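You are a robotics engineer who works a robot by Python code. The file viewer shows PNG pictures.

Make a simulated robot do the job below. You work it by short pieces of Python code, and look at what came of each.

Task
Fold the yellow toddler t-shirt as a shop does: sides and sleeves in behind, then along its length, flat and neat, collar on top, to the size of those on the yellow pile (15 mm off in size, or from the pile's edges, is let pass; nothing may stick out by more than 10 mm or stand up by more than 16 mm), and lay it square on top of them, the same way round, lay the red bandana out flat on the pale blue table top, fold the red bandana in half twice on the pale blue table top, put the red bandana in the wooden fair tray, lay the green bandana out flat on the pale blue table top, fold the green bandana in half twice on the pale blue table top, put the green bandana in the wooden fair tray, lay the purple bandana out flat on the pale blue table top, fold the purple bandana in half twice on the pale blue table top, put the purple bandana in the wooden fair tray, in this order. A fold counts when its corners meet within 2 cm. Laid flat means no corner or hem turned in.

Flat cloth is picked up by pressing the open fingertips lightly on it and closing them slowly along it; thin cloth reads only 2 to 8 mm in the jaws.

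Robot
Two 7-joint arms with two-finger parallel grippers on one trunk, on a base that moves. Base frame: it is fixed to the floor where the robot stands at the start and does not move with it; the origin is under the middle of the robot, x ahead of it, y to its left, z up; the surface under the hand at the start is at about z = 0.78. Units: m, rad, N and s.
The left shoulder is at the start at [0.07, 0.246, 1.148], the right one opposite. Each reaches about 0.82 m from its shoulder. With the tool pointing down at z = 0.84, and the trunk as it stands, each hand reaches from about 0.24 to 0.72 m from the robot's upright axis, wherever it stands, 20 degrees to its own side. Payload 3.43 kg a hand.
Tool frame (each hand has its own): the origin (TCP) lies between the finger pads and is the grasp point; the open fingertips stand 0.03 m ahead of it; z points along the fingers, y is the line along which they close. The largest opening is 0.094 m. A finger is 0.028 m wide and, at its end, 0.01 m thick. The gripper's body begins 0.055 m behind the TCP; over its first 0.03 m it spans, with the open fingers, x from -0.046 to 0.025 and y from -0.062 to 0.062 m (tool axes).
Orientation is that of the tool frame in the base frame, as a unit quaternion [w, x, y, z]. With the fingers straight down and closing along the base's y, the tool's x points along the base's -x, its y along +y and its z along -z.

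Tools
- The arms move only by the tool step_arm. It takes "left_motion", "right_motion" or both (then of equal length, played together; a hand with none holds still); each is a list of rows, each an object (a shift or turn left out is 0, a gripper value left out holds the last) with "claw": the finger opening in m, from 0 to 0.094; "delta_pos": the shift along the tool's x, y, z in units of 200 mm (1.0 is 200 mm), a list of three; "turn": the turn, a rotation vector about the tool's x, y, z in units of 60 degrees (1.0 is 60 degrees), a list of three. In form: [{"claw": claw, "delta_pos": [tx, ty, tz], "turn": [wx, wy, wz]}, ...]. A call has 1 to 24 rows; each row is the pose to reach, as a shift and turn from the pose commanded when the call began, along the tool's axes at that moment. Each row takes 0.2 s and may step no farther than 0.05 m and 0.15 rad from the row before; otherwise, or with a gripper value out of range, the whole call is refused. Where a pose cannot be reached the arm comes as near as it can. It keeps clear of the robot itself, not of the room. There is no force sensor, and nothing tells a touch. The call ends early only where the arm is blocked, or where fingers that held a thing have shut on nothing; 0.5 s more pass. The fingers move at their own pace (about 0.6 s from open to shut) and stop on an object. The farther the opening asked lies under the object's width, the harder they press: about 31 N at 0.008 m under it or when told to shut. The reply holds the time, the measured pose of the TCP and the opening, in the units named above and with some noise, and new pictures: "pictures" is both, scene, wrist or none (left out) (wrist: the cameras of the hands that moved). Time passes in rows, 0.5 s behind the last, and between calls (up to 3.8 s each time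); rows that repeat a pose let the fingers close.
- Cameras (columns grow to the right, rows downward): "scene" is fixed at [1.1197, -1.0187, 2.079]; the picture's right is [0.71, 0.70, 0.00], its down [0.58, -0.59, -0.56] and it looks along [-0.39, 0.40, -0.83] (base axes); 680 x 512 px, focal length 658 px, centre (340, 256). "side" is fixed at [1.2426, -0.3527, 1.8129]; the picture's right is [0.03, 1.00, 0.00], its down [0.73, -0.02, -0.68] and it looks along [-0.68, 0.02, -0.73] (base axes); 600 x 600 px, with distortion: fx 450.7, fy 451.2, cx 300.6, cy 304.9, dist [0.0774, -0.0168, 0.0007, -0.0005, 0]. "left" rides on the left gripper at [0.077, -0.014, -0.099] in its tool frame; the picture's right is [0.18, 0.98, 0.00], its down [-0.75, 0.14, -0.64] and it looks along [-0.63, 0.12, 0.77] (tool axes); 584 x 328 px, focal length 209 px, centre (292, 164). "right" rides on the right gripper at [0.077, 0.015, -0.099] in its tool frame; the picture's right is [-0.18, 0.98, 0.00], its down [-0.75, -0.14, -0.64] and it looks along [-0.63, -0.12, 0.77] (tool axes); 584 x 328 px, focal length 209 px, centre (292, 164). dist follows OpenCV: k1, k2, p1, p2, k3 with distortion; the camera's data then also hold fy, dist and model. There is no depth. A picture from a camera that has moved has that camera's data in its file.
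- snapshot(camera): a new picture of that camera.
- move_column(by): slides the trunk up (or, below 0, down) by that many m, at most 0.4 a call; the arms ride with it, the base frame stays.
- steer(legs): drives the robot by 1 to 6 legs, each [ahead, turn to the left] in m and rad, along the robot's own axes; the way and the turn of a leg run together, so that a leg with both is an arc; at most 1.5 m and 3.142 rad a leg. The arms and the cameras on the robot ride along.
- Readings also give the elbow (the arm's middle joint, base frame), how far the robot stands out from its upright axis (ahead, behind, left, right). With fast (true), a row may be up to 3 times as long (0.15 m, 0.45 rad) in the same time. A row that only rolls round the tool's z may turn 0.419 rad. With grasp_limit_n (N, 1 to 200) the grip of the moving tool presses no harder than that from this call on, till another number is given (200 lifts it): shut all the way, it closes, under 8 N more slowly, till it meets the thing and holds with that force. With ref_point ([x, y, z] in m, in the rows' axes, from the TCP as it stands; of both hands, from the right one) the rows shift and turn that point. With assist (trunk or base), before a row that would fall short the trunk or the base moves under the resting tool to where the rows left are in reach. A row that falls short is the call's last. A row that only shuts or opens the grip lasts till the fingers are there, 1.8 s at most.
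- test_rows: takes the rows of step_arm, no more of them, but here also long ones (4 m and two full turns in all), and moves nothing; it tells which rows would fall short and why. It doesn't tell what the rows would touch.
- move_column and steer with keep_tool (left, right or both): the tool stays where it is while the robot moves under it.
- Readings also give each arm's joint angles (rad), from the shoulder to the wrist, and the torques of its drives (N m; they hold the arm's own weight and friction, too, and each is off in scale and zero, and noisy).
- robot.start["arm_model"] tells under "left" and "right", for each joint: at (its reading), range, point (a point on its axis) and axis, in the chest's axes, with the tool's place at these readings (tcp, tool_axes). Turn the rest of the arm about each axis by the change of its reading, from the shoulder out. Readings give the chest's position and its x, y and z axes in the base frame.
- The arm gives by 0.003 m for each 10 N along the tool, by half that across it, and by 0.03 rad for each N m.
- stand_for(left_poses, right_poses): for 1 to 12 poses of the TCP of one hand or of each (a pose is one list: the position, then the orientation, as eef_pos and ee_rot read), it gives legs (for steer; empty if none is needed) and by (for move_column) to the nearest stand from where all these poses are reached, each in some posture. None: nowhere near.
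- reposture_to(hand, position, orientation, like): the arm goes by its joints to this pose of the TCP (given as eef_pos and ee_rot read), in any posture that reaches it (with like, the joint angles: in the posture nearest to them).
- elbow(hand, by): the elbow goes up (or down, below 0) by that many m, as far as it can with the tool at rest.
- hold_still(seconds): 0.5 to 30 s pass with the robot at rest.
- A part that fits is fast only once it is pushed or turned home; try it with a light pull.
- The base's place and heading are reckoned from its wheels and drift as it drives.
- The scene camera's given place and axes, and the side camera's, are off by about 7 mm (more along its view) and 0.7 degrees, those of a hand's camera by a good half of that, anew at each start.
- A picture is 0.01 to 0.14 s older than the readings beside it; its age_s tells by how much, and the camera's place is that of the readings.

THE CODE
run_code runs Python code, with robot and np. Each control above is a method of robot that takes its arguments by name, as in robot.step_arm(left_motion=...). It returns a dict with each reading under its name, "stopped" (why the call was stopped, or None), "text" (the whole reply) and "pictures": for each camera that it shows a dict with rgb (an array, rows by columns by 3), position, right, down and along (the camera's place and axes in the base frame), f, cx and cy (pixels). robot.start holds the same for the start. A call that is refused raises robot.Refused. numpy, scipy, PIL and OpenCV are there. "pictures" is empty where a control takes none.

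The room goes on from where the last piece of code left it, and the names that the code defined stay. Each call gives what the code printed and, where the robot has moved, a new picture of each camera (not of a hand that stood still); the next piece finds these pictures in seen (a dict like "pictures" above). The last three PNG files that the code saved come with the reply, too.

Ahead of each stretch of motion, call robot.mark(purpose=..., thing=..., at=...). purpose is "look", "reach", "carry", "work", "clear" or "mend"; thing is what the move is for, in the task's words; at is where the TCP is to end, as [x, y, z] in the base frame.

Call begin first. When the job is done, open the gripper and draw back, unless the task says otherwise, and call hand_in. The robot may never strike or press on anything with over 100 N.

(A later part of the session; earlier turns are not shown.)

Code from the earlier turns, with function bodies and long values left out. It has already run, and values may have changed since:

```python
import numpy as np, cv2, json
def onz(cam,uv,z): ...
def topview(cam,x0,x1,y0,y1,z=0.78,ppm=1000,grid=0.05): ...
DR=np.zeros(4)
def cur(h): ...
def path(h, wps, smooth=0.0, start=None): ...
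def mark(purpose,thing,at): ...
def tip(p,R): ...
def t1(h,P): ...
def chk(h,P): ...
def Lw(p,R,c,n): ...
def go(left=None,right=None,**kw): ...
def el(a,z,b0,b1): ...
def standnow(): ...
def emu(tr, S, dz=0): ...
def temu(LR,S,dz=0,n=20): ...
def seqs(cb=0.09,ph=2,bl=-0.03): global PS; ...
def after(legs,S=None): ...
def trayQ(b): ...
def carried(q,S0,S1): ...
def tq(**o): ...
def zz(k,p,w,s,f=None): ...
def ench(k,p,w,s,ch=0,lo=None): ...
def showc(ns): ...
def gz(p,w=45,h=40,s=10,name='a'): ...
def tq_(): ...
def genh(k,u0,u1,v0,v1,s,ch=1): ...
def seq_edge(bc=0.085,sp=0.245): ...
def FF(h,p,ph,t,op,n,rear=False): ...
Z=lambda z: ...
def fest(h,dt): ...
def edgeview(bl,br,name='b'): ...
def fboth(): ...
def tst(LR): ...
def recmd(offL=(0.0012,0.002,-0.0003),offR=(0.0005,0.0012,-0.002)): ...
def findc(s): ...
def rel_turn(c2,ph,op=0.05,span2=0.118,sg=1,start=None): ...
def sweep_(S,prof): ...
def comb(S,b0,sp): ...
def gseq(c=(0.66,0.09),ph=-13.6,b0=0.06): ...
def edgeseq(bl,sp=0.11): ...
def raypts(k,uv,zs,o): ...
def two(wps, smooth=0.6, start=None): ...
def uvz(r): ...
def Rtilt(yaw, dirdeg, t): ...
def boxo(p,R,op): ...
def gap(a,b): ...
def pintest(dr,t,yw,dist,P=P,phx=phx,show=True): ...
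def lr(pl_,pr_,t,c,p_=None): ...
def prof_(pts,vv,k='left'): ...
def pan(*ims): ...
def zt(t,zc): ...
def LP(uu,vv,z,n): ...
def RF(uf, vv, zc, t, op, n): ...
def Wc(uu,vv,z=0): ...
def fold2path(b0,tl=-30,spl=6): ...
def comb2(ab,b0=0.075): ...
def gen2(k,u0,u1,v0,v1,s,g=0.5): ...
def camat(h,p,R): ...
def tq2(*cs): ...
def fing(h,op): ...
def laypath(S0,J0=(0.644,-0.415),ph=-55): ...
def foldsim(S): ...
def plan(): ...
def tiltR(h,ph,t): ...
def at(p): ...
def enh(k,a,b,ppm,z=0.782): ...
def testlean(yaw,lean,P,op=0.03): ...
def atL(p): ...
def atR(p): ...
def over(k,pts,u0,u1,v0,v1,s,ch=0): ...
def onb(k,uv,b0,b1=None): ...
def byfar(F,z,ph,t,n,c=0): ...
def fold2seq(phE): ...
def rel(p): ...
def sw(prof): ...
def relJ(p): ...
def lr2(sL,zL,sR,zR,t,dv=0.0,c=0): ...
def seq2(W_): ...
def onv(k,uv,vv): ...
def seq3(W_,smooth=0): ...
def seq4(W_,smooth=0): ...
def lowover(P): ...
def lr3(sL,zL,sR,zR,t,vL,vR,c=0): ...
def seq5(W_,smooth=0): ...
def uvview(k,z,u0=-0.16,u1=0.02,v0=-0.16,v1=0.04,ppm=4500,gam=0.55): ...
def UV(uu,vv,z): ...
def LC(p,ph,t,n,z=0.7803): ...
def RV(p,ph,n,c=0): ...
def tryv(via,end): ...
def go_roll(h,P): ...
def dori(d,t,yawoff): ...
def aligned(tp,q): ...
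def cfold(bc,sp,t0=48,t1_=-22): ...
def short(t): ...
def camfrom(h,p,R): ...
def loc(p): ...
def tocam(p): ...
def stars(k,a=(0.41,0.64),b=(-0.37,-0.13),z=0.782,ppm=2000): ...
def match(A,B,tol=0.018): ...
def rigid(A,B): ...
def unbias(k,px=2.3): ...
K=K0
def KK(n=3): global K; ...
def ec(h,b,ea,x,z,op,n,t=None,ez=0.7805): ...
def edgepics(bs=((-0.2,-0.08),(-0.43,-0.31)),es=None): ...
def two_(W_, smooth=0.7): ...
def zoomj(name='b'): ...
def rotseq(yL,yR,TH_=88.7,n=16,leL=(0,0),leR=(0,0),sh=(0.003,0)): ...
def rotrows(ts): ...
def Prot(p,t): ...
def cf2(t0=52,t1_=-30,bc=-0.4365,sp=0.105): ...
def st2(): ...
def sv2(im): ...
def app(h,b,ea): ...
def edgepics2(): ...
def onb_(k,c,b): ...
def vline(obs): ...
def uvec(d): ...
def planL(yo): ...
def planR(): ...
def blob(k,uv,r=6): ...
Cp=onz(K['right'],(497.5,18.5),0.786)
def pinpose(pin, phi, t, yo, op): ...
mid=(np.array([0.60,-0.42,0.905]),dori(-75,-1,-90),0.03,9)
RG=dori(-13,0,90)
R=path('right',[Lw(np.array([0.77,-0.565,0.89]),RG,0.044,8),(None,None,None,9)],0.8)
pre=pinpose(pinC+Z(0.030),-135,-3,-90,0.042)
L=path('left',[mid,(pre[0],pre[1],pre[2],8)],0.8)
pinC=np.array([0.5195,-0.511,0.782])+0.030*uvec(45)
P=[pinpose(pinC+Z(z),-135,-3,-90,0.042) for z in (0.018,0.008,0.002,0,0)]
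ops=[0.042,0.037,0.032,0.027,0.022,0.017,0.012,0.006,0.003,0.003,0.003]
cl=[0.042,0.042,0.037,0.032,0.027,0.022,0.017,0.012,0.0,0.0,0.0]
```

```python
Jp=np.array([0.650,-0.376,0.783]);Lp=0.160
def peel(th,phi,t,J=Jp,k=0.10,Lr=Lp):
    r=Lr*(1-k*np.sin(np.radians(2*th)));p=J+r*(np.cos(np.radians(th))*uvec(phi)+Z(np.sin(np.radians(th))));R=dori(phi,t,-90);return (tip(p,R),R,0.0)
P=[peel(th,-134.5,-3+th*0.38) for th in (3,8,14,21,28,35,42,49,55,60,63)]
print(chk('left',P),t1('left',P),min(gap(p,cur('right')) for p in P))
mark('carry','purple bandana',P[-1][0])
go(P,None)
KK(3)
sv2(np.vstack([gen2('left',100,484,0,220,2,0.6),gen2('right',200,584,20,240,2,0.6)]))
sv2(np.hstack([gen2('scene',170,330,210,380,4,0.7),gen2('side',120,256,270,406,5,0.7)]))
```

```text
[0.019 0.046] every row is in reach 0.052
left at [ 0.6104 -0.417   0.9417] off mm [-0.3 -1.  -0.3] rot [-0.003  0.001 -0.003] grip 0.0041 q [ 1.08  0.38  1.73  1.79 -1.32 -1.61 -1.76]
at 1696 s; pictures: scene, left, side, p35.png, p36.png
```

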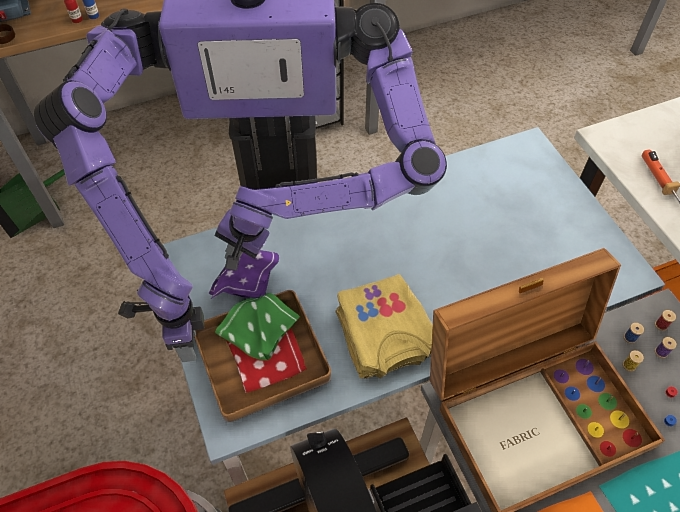

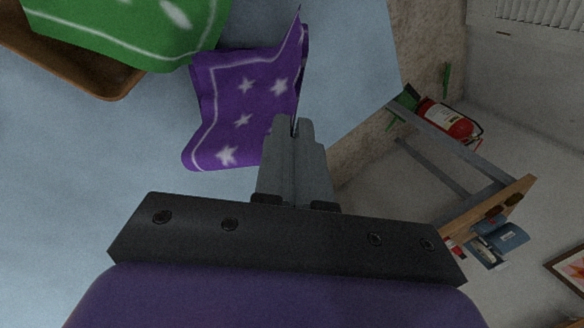

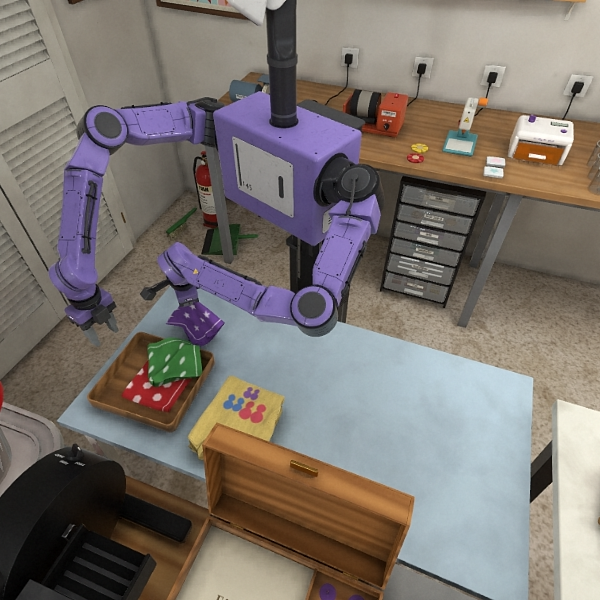

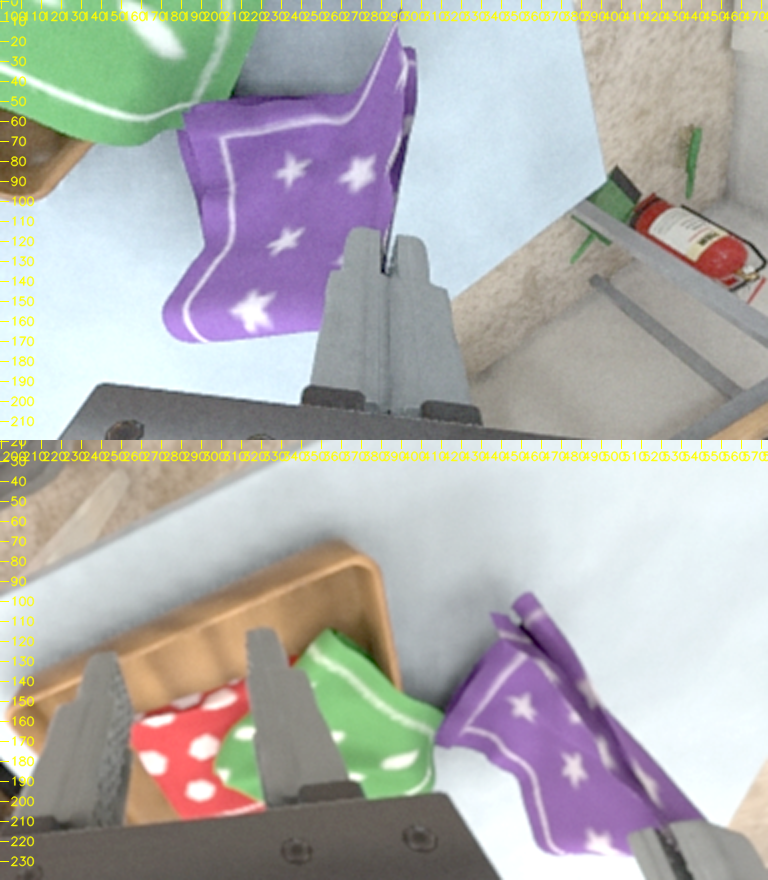

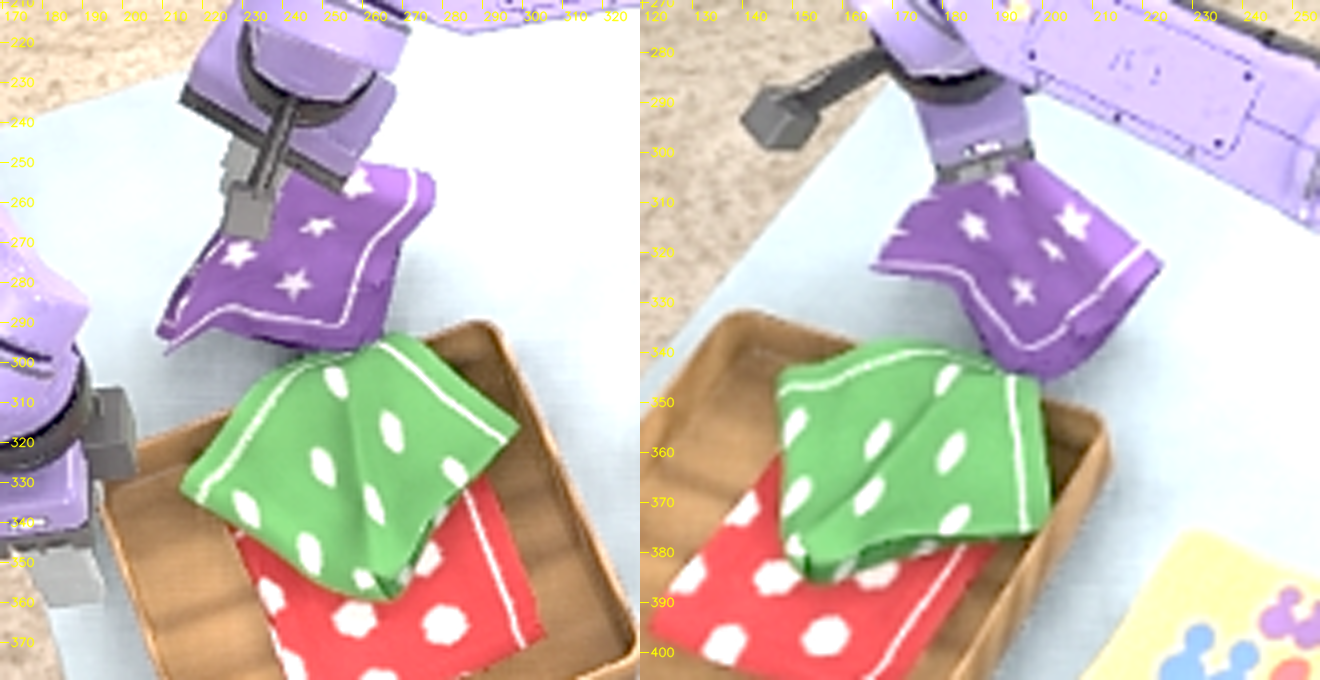

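```python
def LP(p,phi,t,n,c=0.0): return Lw(np.array(p),dori(phi,t,-90),c,n)
P=path('left',[LP((0.619,-0.406,0.937),-134,24,2),LP((0.629,-0.393,0.961),-127,27,2),LP((0.636,-0.388,0.978),-105,30,4),LP((0.643,-0.387,0.984),-75,33,5),LP((0.650,-0.386,0.985),-43,35,5)],0.8)
print(chk('left',P),t1('left',P),min(gap(p,cur('right')) for p in P))
mark('carry','purple bandana',P[-1][0])
go(P,None)
KK(3)
sv2(np.vstack([gen2('left',100,484,0,220,2,0.6),gen2('right',200,584,20,240,2,0.6)]))
sv2(np.hstack([gen2('scene',170,330,210,380,4,0.7),gen2('side',120,256,270,406,5,0.7)]))
```

```text
[0.017 0.112] every row is in reach 0.062
left at [ 0.6377 -0.3745  1.0095] off mm [ 0.3 -0.3 -0.1] rot [-0.01   0.005 -0.01 ] grip 0.0038 q [ 1.04  0.54  1.74  2.28 -1.96 -1.87  0.22]
at 1701 s; pictures: scene, left, side, p37.png, p38.png
```

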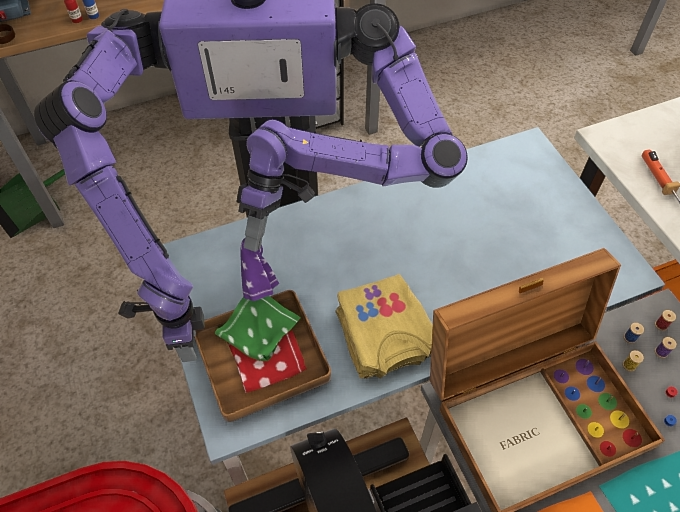

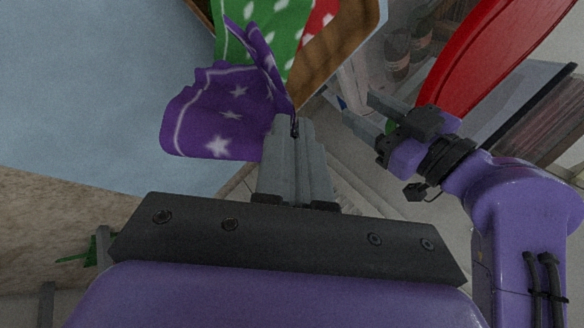

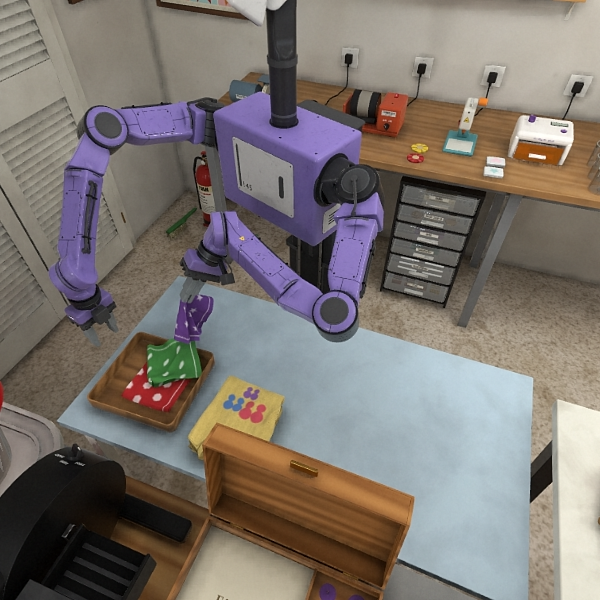

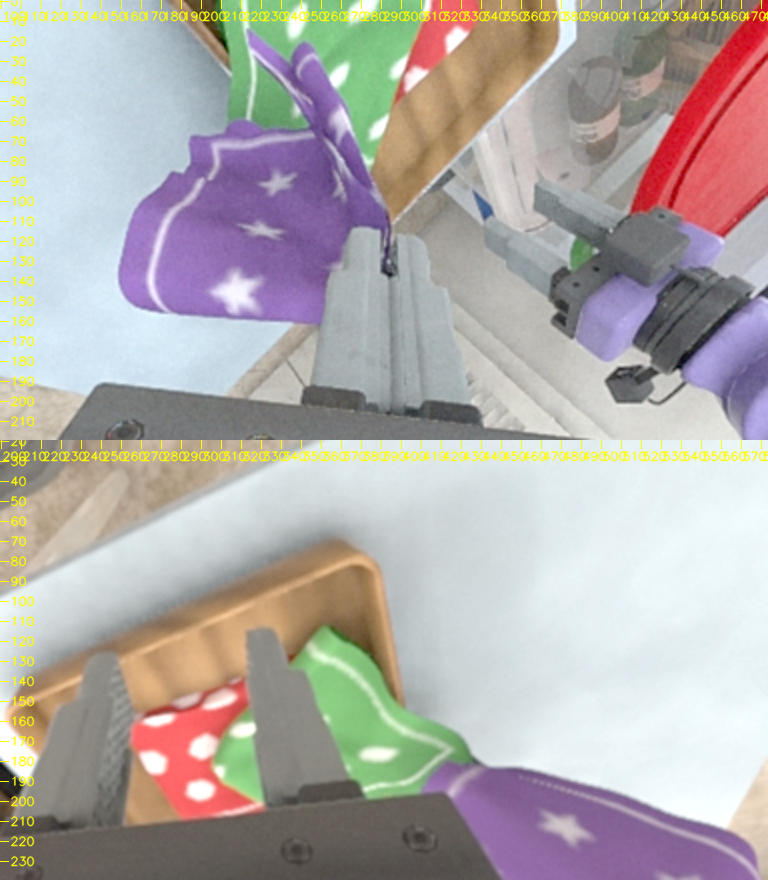

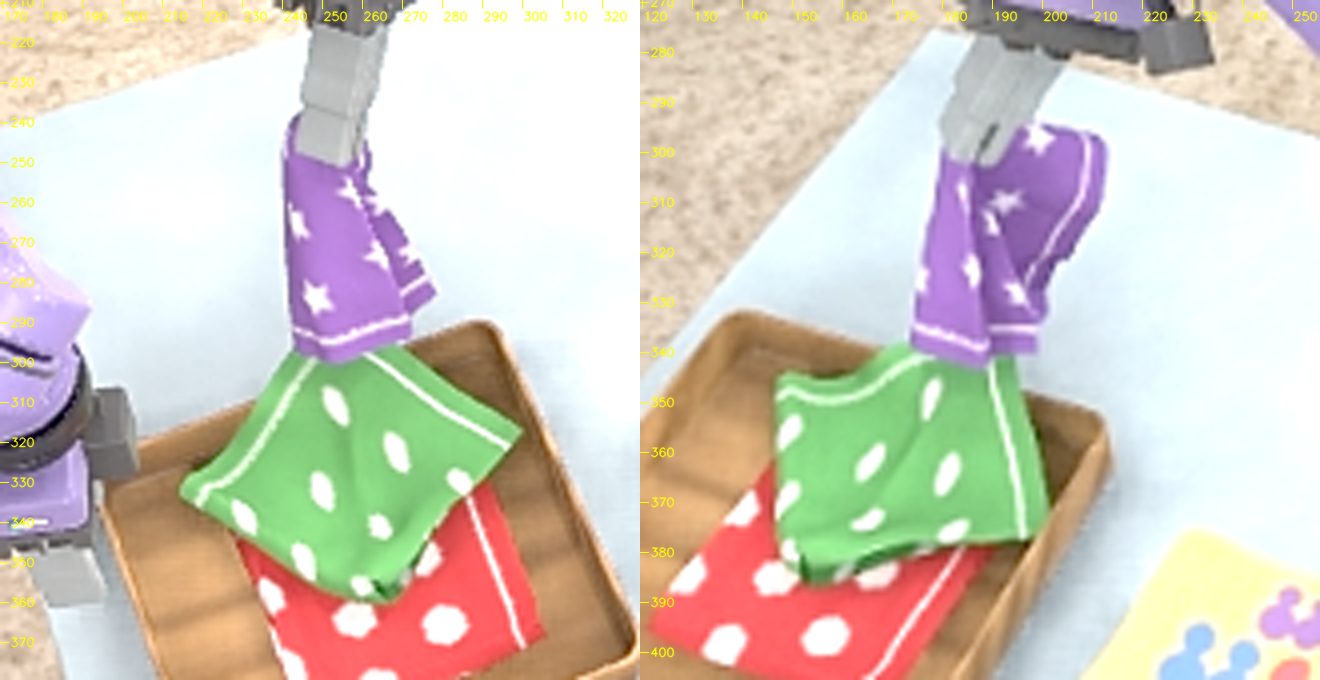

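```python
KK(5)
print('Btop',tq(scene=(278.3,283),side=(199.3,340),left=(224,14)))
print('Bbot',tq(scene=(272,294),side=(189.5,343),left=(253,22)))
print('Blobe',tq(scene=(248,300),side=(174,339.5)))
print('A',tq(side=(212,298),left=(163,150),scene=(243,238)))
print('G',tq(scene=(266,358),side=(154,383)))
sv2(gen2('left',140,320,0,170,6,0.6))
sv2(gen2('right',290,460,110,215,7,0.6))
```

```text
Btop (array([ 0.6804, -0.3461,  0.8745]), [1.4, 0.9, 0.9])
Bbot (array([ 0.6983, -0.367 ,  0.8719]), [1.4, 2.4, 1.3])
Blobe (array([ 0.6878, -0.4196,  0.8556]), [3.1, 3.1])
A (array([ 0.5482, -0.3824,  0.8885]), [3.6, 4.4, 2.7])
G (array([ 0.8006, -0.4229,  0.7993]), [1.2, 1.2])
at 1701 s; pictures: p39.png, p40.png
```

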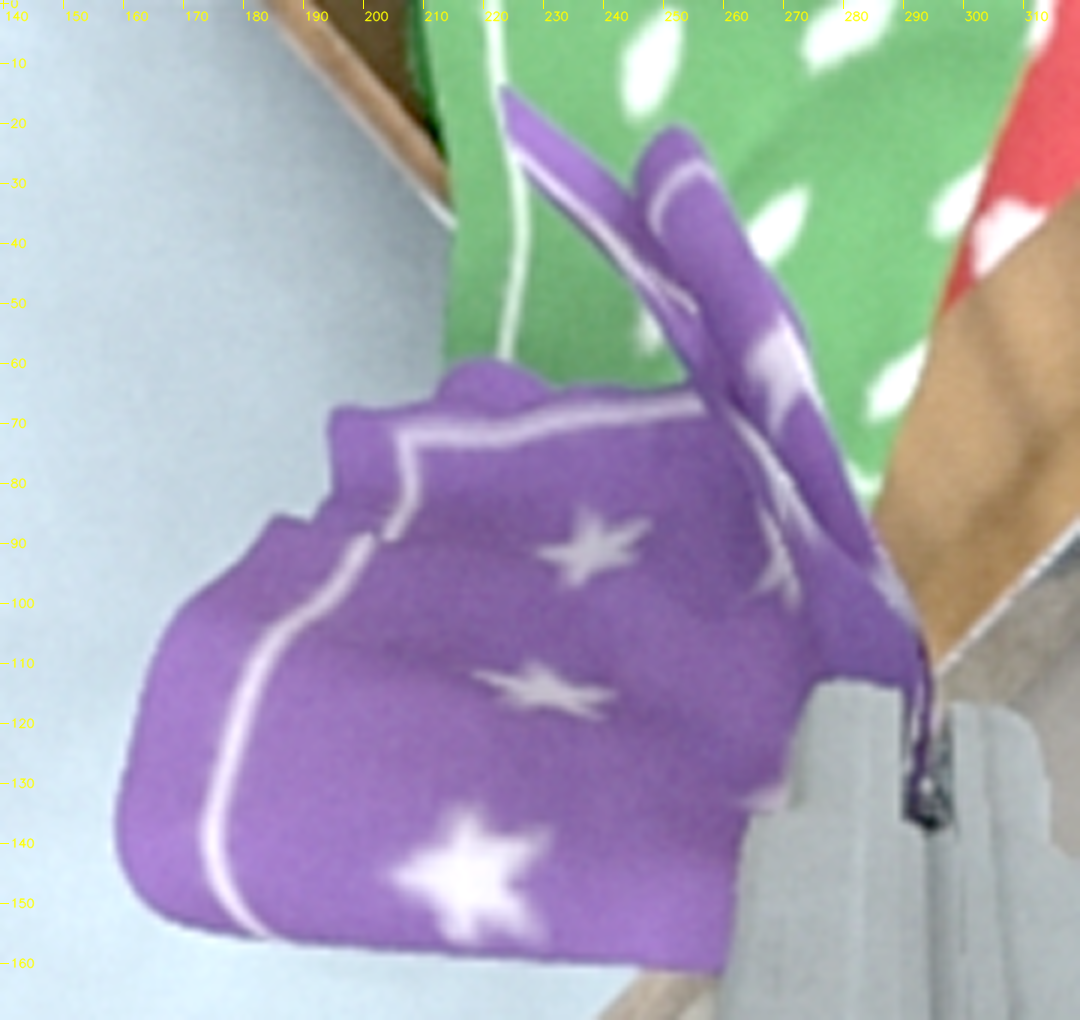

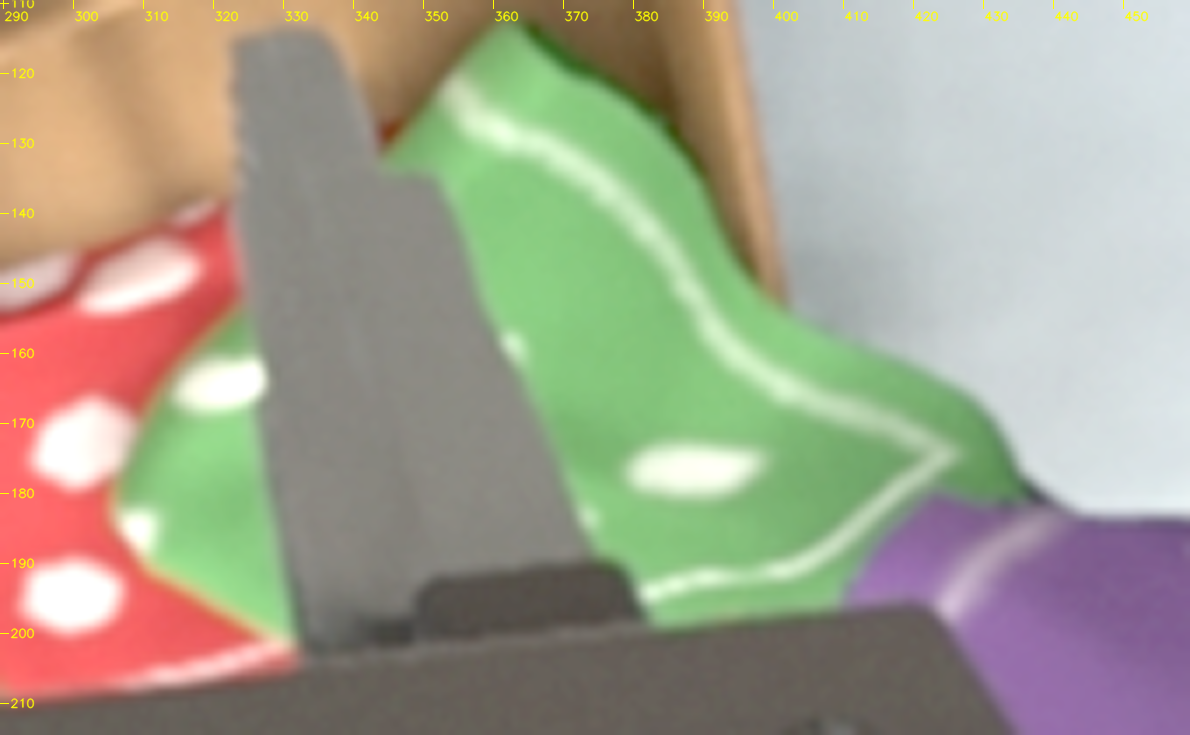

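```python
pinG=np.array([0.803,-0.423,0.794])-0.032*uvec(-13)
pre=pinpose(pinG+Z(0.036),-13,-3,90,0.046)
P=path('right',[(np.array([0.79,-0.47,0.895]),pre[1],0.046,4),(pre[0],pre[1],pre[2],3)],0.8)
print(chk('right',P),t1('right',P),min(gap(p,cur('left')) for p in P))
mark('reach','green bandana',pre[0])
go(None,P)
KK(5)
sv2(gen2('right',170,470,20,210,4,0.6))
sv2(np.hstack([gen2('scene',200,330,260,400,5,0.7),gen2('side',110,210,310,410,7,0.7)]))
```

```text
[0.025 0.013] every row is in reach 0.082
right at [ 0.7951 -0.4216  0.8597] off mm [-0.6 -0.3  0.9] rot [-0.001  0.005 -0.005] grip 0.0441 q [ 1.62 -0.18  0.64  0.87 -0.45 -1.16 -0.62]
at 1702 s; pictures: scene, right, side, p41.png, p42.png
```

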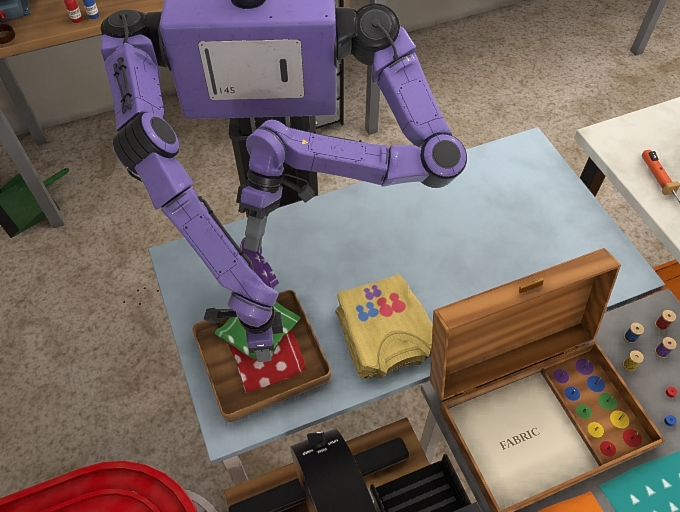

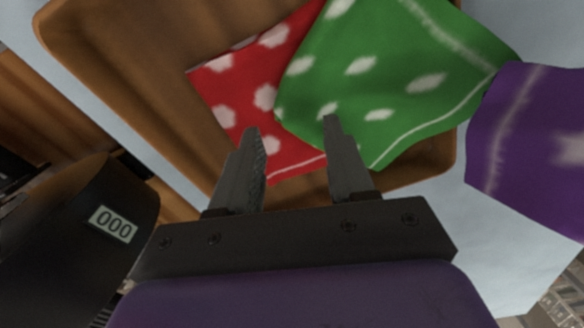

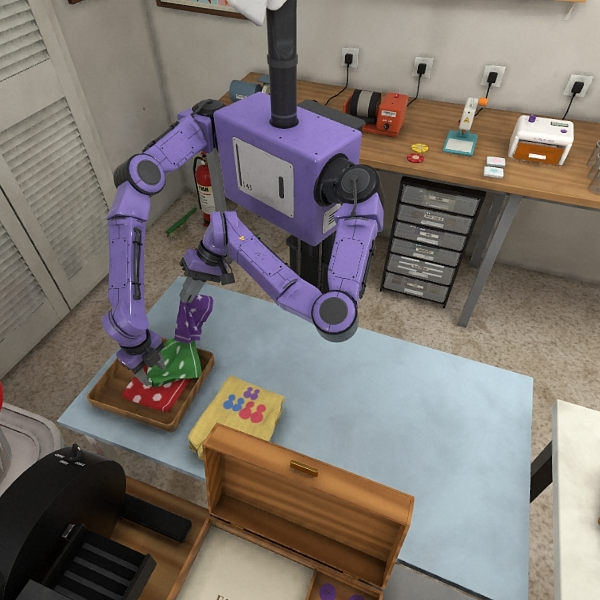

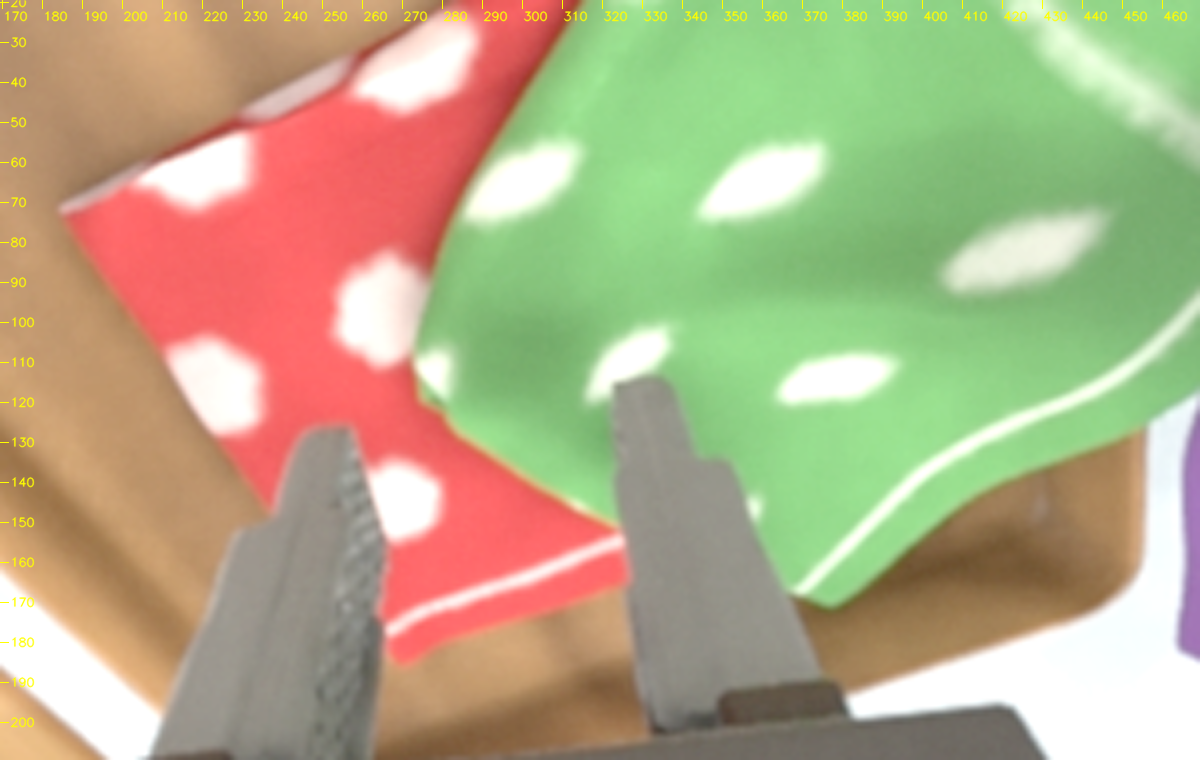

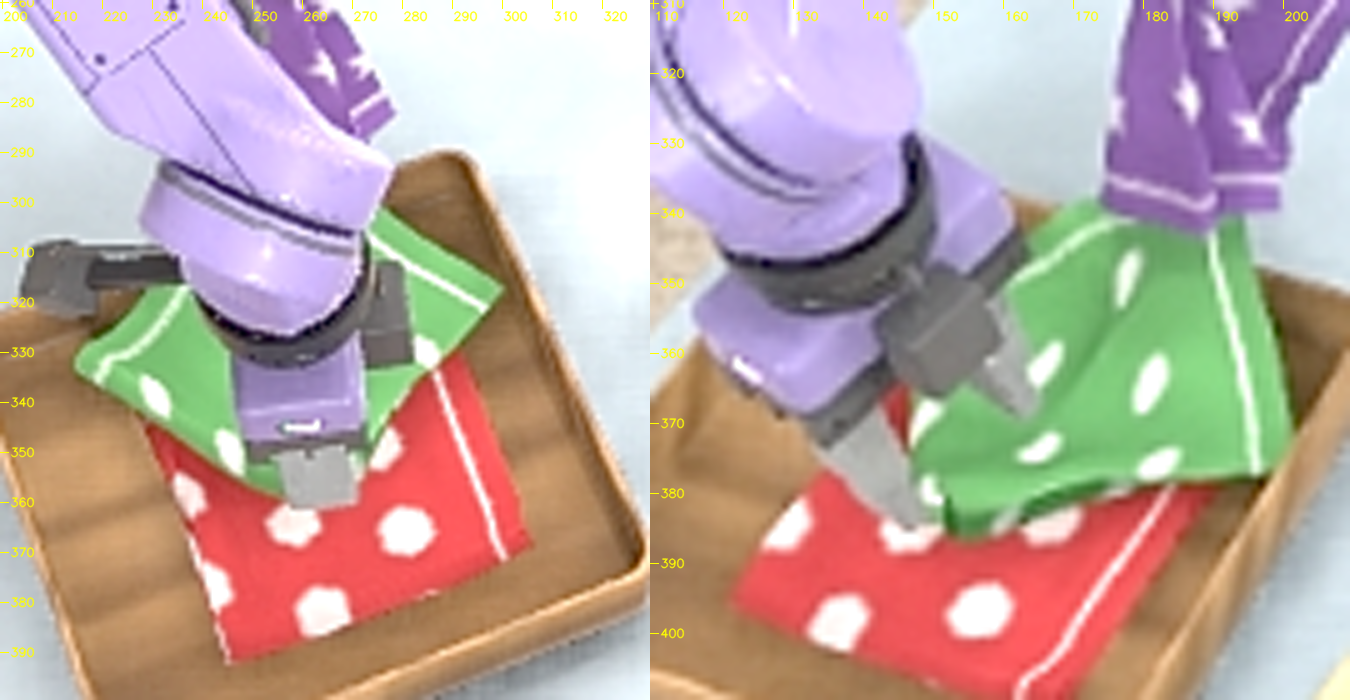

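```python
print('red spot A',tq(right=(268,144.5),scene=(280.7,365.7),side=(156.5,396.5)),tq(scene=(280.7,365.7),side=(156.5,396.5)))
print('red spot B',tq(right=(223.5,116),scene=(264.2,381.3),side=(136.5,398)),tq(scene=(264.2,381.3),side=(136.5,398)))
print('red spot C',tq(right=(266,97),scene=(258.2,364),side=(146.2,384.5)),tq(scene=(258.2,364),side=(146.2,384.5)))
print('G spot',tq(right=(278,113),side=(149.7,379.5),scene=(260,355)))
print('mid spot',tq(right=(326.5,111),side=(165,373.5)))
for z in (0.795,0.80,0.805,0.81):print(z,onz(K['right'],(274,119),z).round(4),onz(K['right'],(273,108),z).round(4))
```

```text
red spot A (array([ 0.8269, -0.3991,  0.7906]), [0.2, 0.4, 0.5]) (array([ 0.8274, -0.3989,  0.7915]), [0.3, 0.3])
red spot B (array([ 0.8481, -0.4426,  0.7914]), [1.3, 0.2, 1.3]) (array([ 0.8491, -0.4428,  0.7927]), [0.6, 0.6])
red spot C (array([ 0.8065, -0.4424,  0.7933]), [0.9, 0.3, 1.1]) (array([ 0.8073, -0.4424,  0.7944]), [0.6, 0.6])
G spot (array([ 0.7987, -0.433 ,  0.812 ]), [0.4, 1.4, 1.7])
mid spot (array([ 0.7645, -0.4129,  0.7999]), [0.1, 0.1])
0.795 [ 0.8083 -0.4226  0.795 ] [ 0.8046 -0.4318  0.795 ]
0.8 [ 0.8071 -0.4247  0.8   ] [ 0.8035 -0.4337  0.8   ]
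0.805 [ 0.8059 -0.4269  0.805 ] [ 0.8023 -0.4356  0.805 ]
0.81 [ 0.8046 -0.4291  0.81  ] [ 0.8012 -0.4375  0.81  ]
at 1702 s; pictures: none, as the robot has not moved
```

```python
pinG=np.array([0.8055,-0.4265,0.0])-0.033*uvec(-13)
P=[pinpose(pinG+Z(z),-13,t,90,0.044) for z,t in ((0.817,1),(0.805,4),(0.795,7),(0.7903,7),(0.7903,7))]
seq=[(0.039,0.044,0.7903,7.5),(0.034,0.039,0.7903,8),(0.029,0.034,0.7905,8),(0.024,0.029,0.791,8),(0.019,0.024,0.7922,8),(0.014,0.019,0.7938,7),(0.009,0.014,0.795,6),(0.005,0.0,0.7955,5),(0.004,0.0,0.7955,5),(0.004,0.0,0.7955,5)]
for o,c,z,t in seq:
    p=pinpose(pinG+Z(z),-13,t,90,o);P.append((p[0],p[1],c))
print(chk('right',P),t1('right',P))
mark('reach','green bandana',P[-1][0])
go(None,P)
KK(3)
sv2(gen2('right',150,450,10,200,4,0.6))
sv2(np.hstack([gen2('scene',200,330,260,400,5,0.7),gen2('side',110,210,310,410,7,0.7)]))
```

```text
[0.012 0.07 ] every row is in reach
right at [ 0.7726 -0.4193  0.8265] off mm [-0.1 -0.4  0.9] rot [-0.005 -0.001 -0.002] grip 0.0026 q [ 1.7  -0.18  0.53  1.14 -0.68 -0.8  -0.51]
at 1706 s; pictures: scene, right, side, p43.png, p44.png
```

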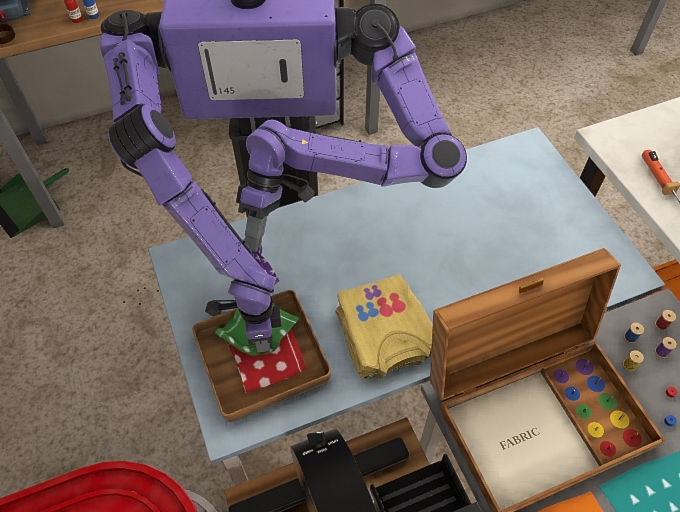

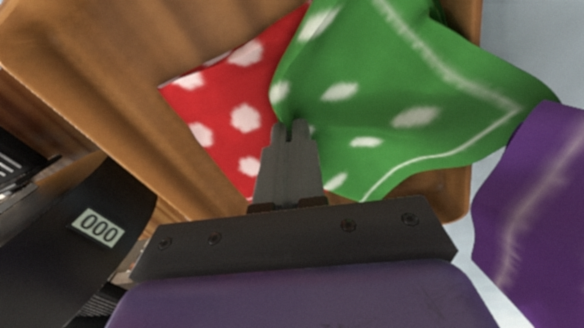

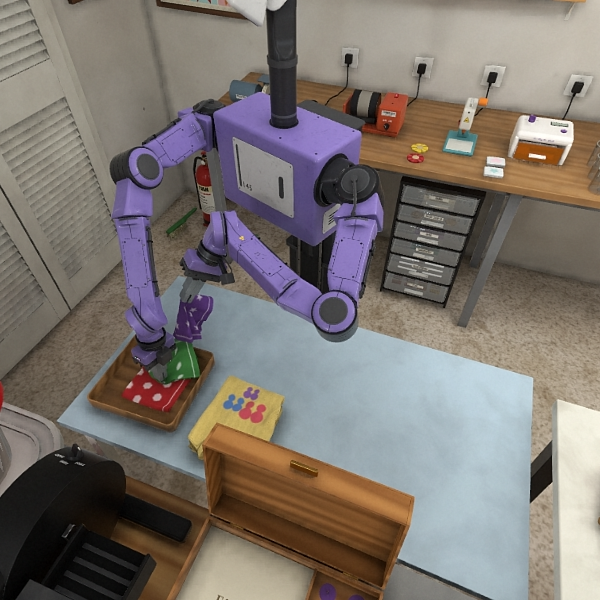

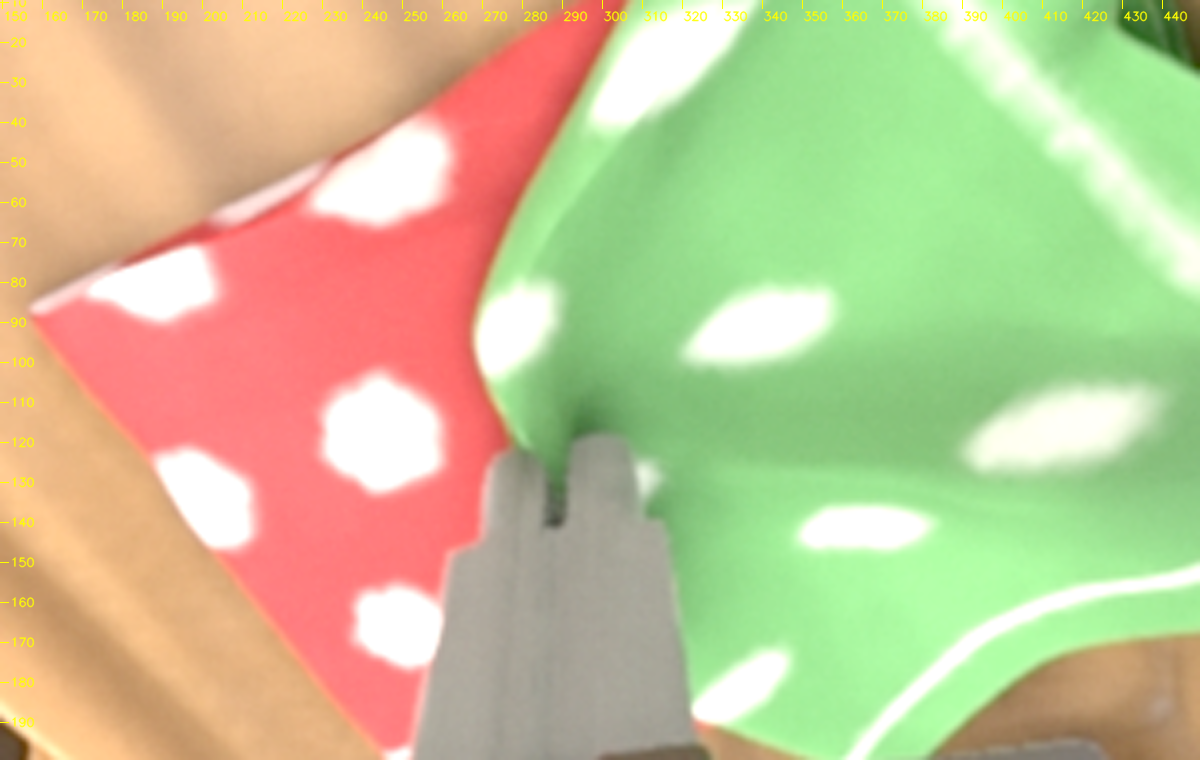

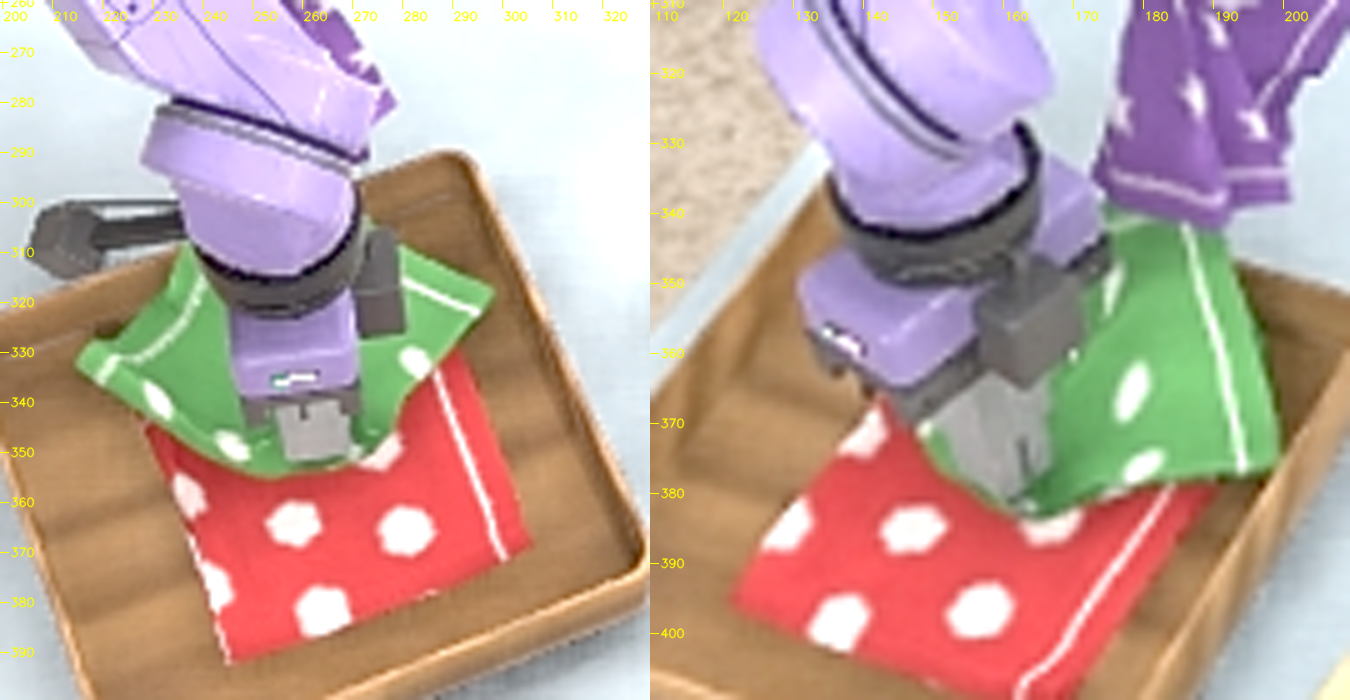

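```python
def RP(p,phi,t,n,c=0.0): return Lw(np.array(p),dori(phi,t,90),c,n)
R=path('right',[RP((0.778,-0.420,0.815),-13,4,2),RP((0.790,-0.425,0.875),-16,0,5)],0.7)
L=path('left',[LP((0.650,-0.386,0.985),-43,35,2),LP((0.664,-0.378,0.987),-40,38,5)],0.7)
print(tst((L,R)),min(gap(l,r) for l,r in zip(L,R)))
mark('mend','green bandana',R[-1][0])
go(L,R)
KK(3)
sv2(np.vstack([gen2('left',100,484,0,220,2,0.6),gen2('right',200,584,0,220,2,0.6)]))
sv2(np.hstack([gen2('scene',190,330,250,400,5,0.7),gen2('side',115,222,296,403,7,0.7)[:749]]) if False else gen2('side',115,225,290,410,8,0.7))
sv2(gen2('scene',190,330,240,400,6,0.7))
```

```text
every row is in reach 0.054
left at [ 0.6502 -0.3668  1.0099] off mm [ 0.4 -0.7 -0.7] rot [-0.001  0.005 -0.002] grip 0.0038 q [ 1.04  0.57  1.73  2.29 -2.02 -1.87  0.27]
right at [ 0.7899 -0.4256  0.9057] off mm [-0.1 -0.6  0.7] rot [-0.003  0.005 -0.004] grip 0.0026 q [ 1.81 -0.12  0.63  1.1  -0.47 -1.08 -0.52]
at 1708 s; pictures: scene, right, left, side, p45.png, p46.png, p47.png
```

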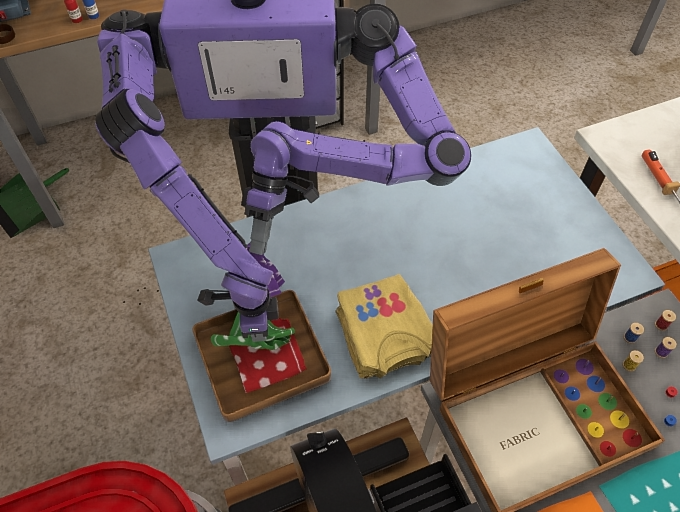

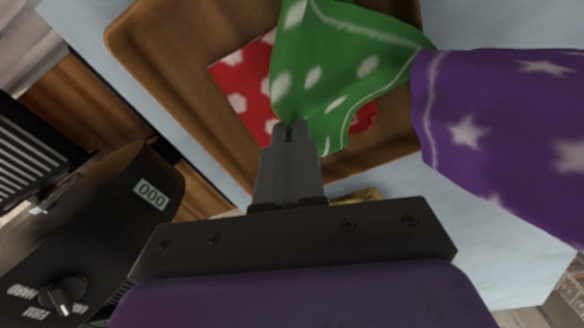

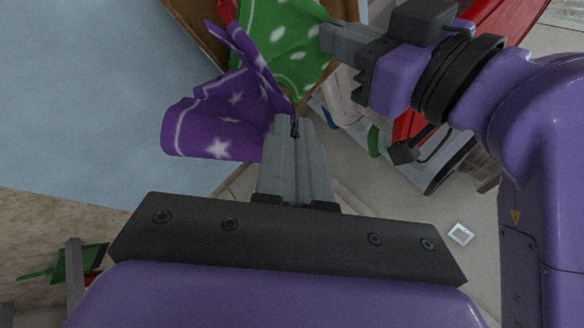

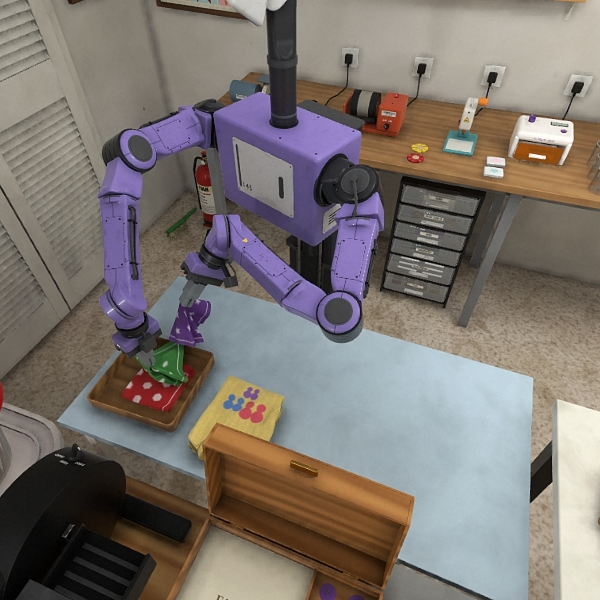

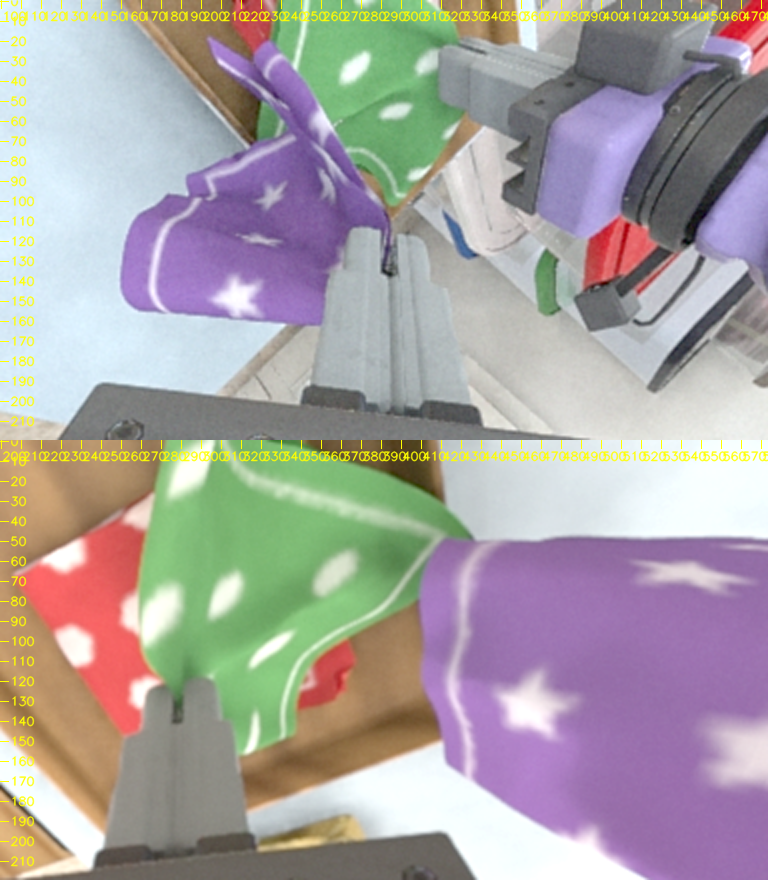

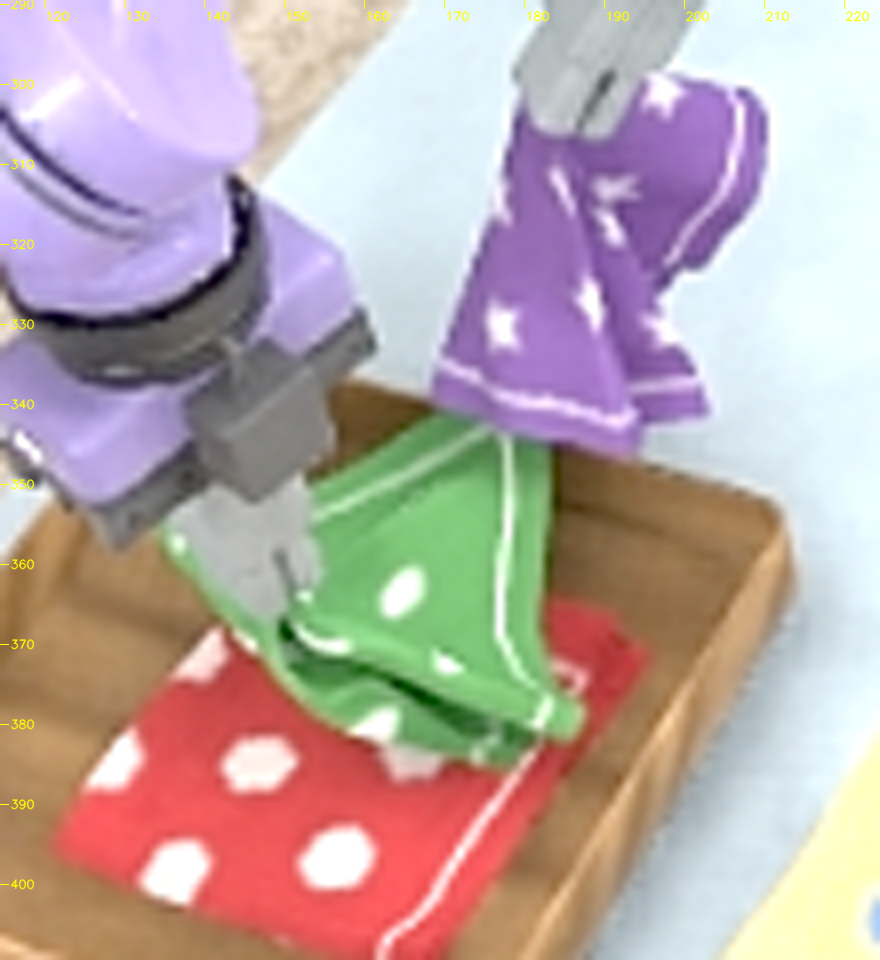

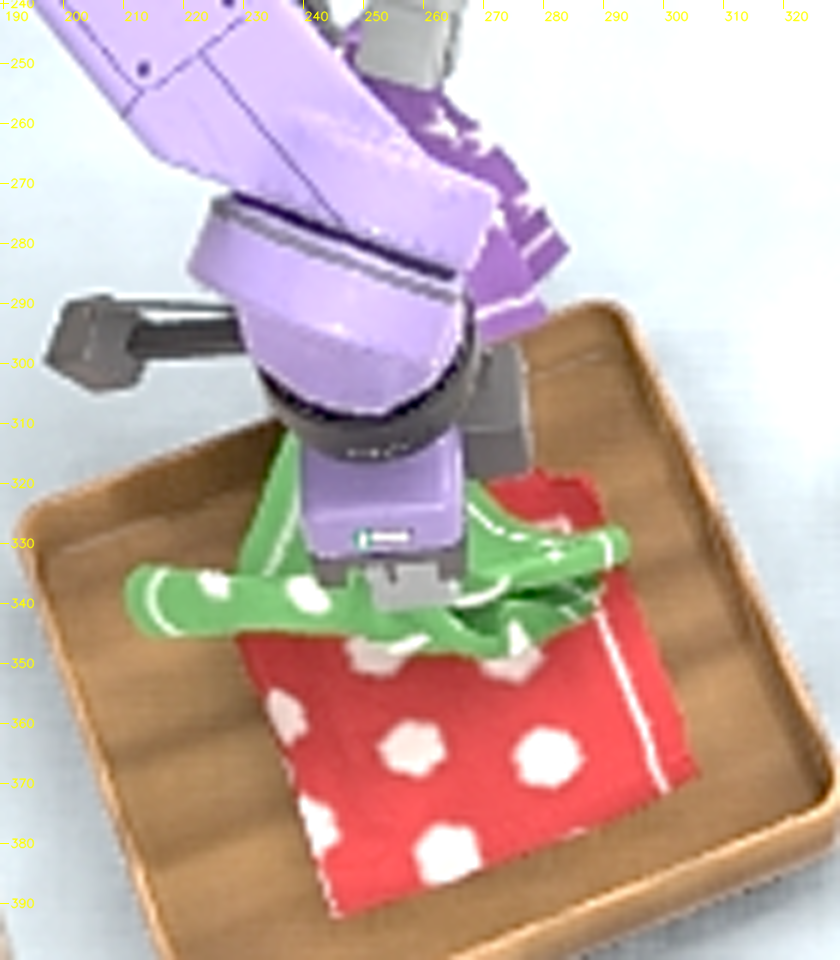

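```python
R=path('right',[RP((0.785,-0.423,0.905),-24,0,3),RP((0.772,-0.416,0.940),-35,-3,4)],0.7)
L=path('left',[LP((0.680,-0.370,0.985),-38,40,3),LP((0.693,-0.360,0.975),-35,43,4)],0.7)
print(tst((L,R)),min(gap(l,r) for l,r in zip(L,R)))
mark('mend','green bandana',R[-1][0])
go(L,R)
KK(4)
sv2(np.vstack([gen2('left',100,400,0,160,3,0.6),gen2('right',220,520,0,190,3,0.6)]))
sv2(gen2('side',115,225,290,410,8,0.7))
sv2(gen2('scene',190,330,240,400,6,0.7))
```

```text
every row is in reach 0.043
left at [ 0.6761 -0.3494  0.9958] off mm [-0.1 -1.1 -1.1] rot [-0.003  0.004 -0.006] grip 0.0038 q [ 0.99  0.65  1.7   2.3  -2.22 -1.79  0.29]
right at [ 0.7736 -0.4172  0.9705] off mm [ 0.3 -0.3  0.5] rot [-0.001  0.004 -0.003] grip 0.0026 q [ 1.99 -0.09  0.65  1.24 -0.32 -1.16 -0.19]
at 1711 s; pictures: scene, right, left, side, p48.png, p49.png, p50.png
```

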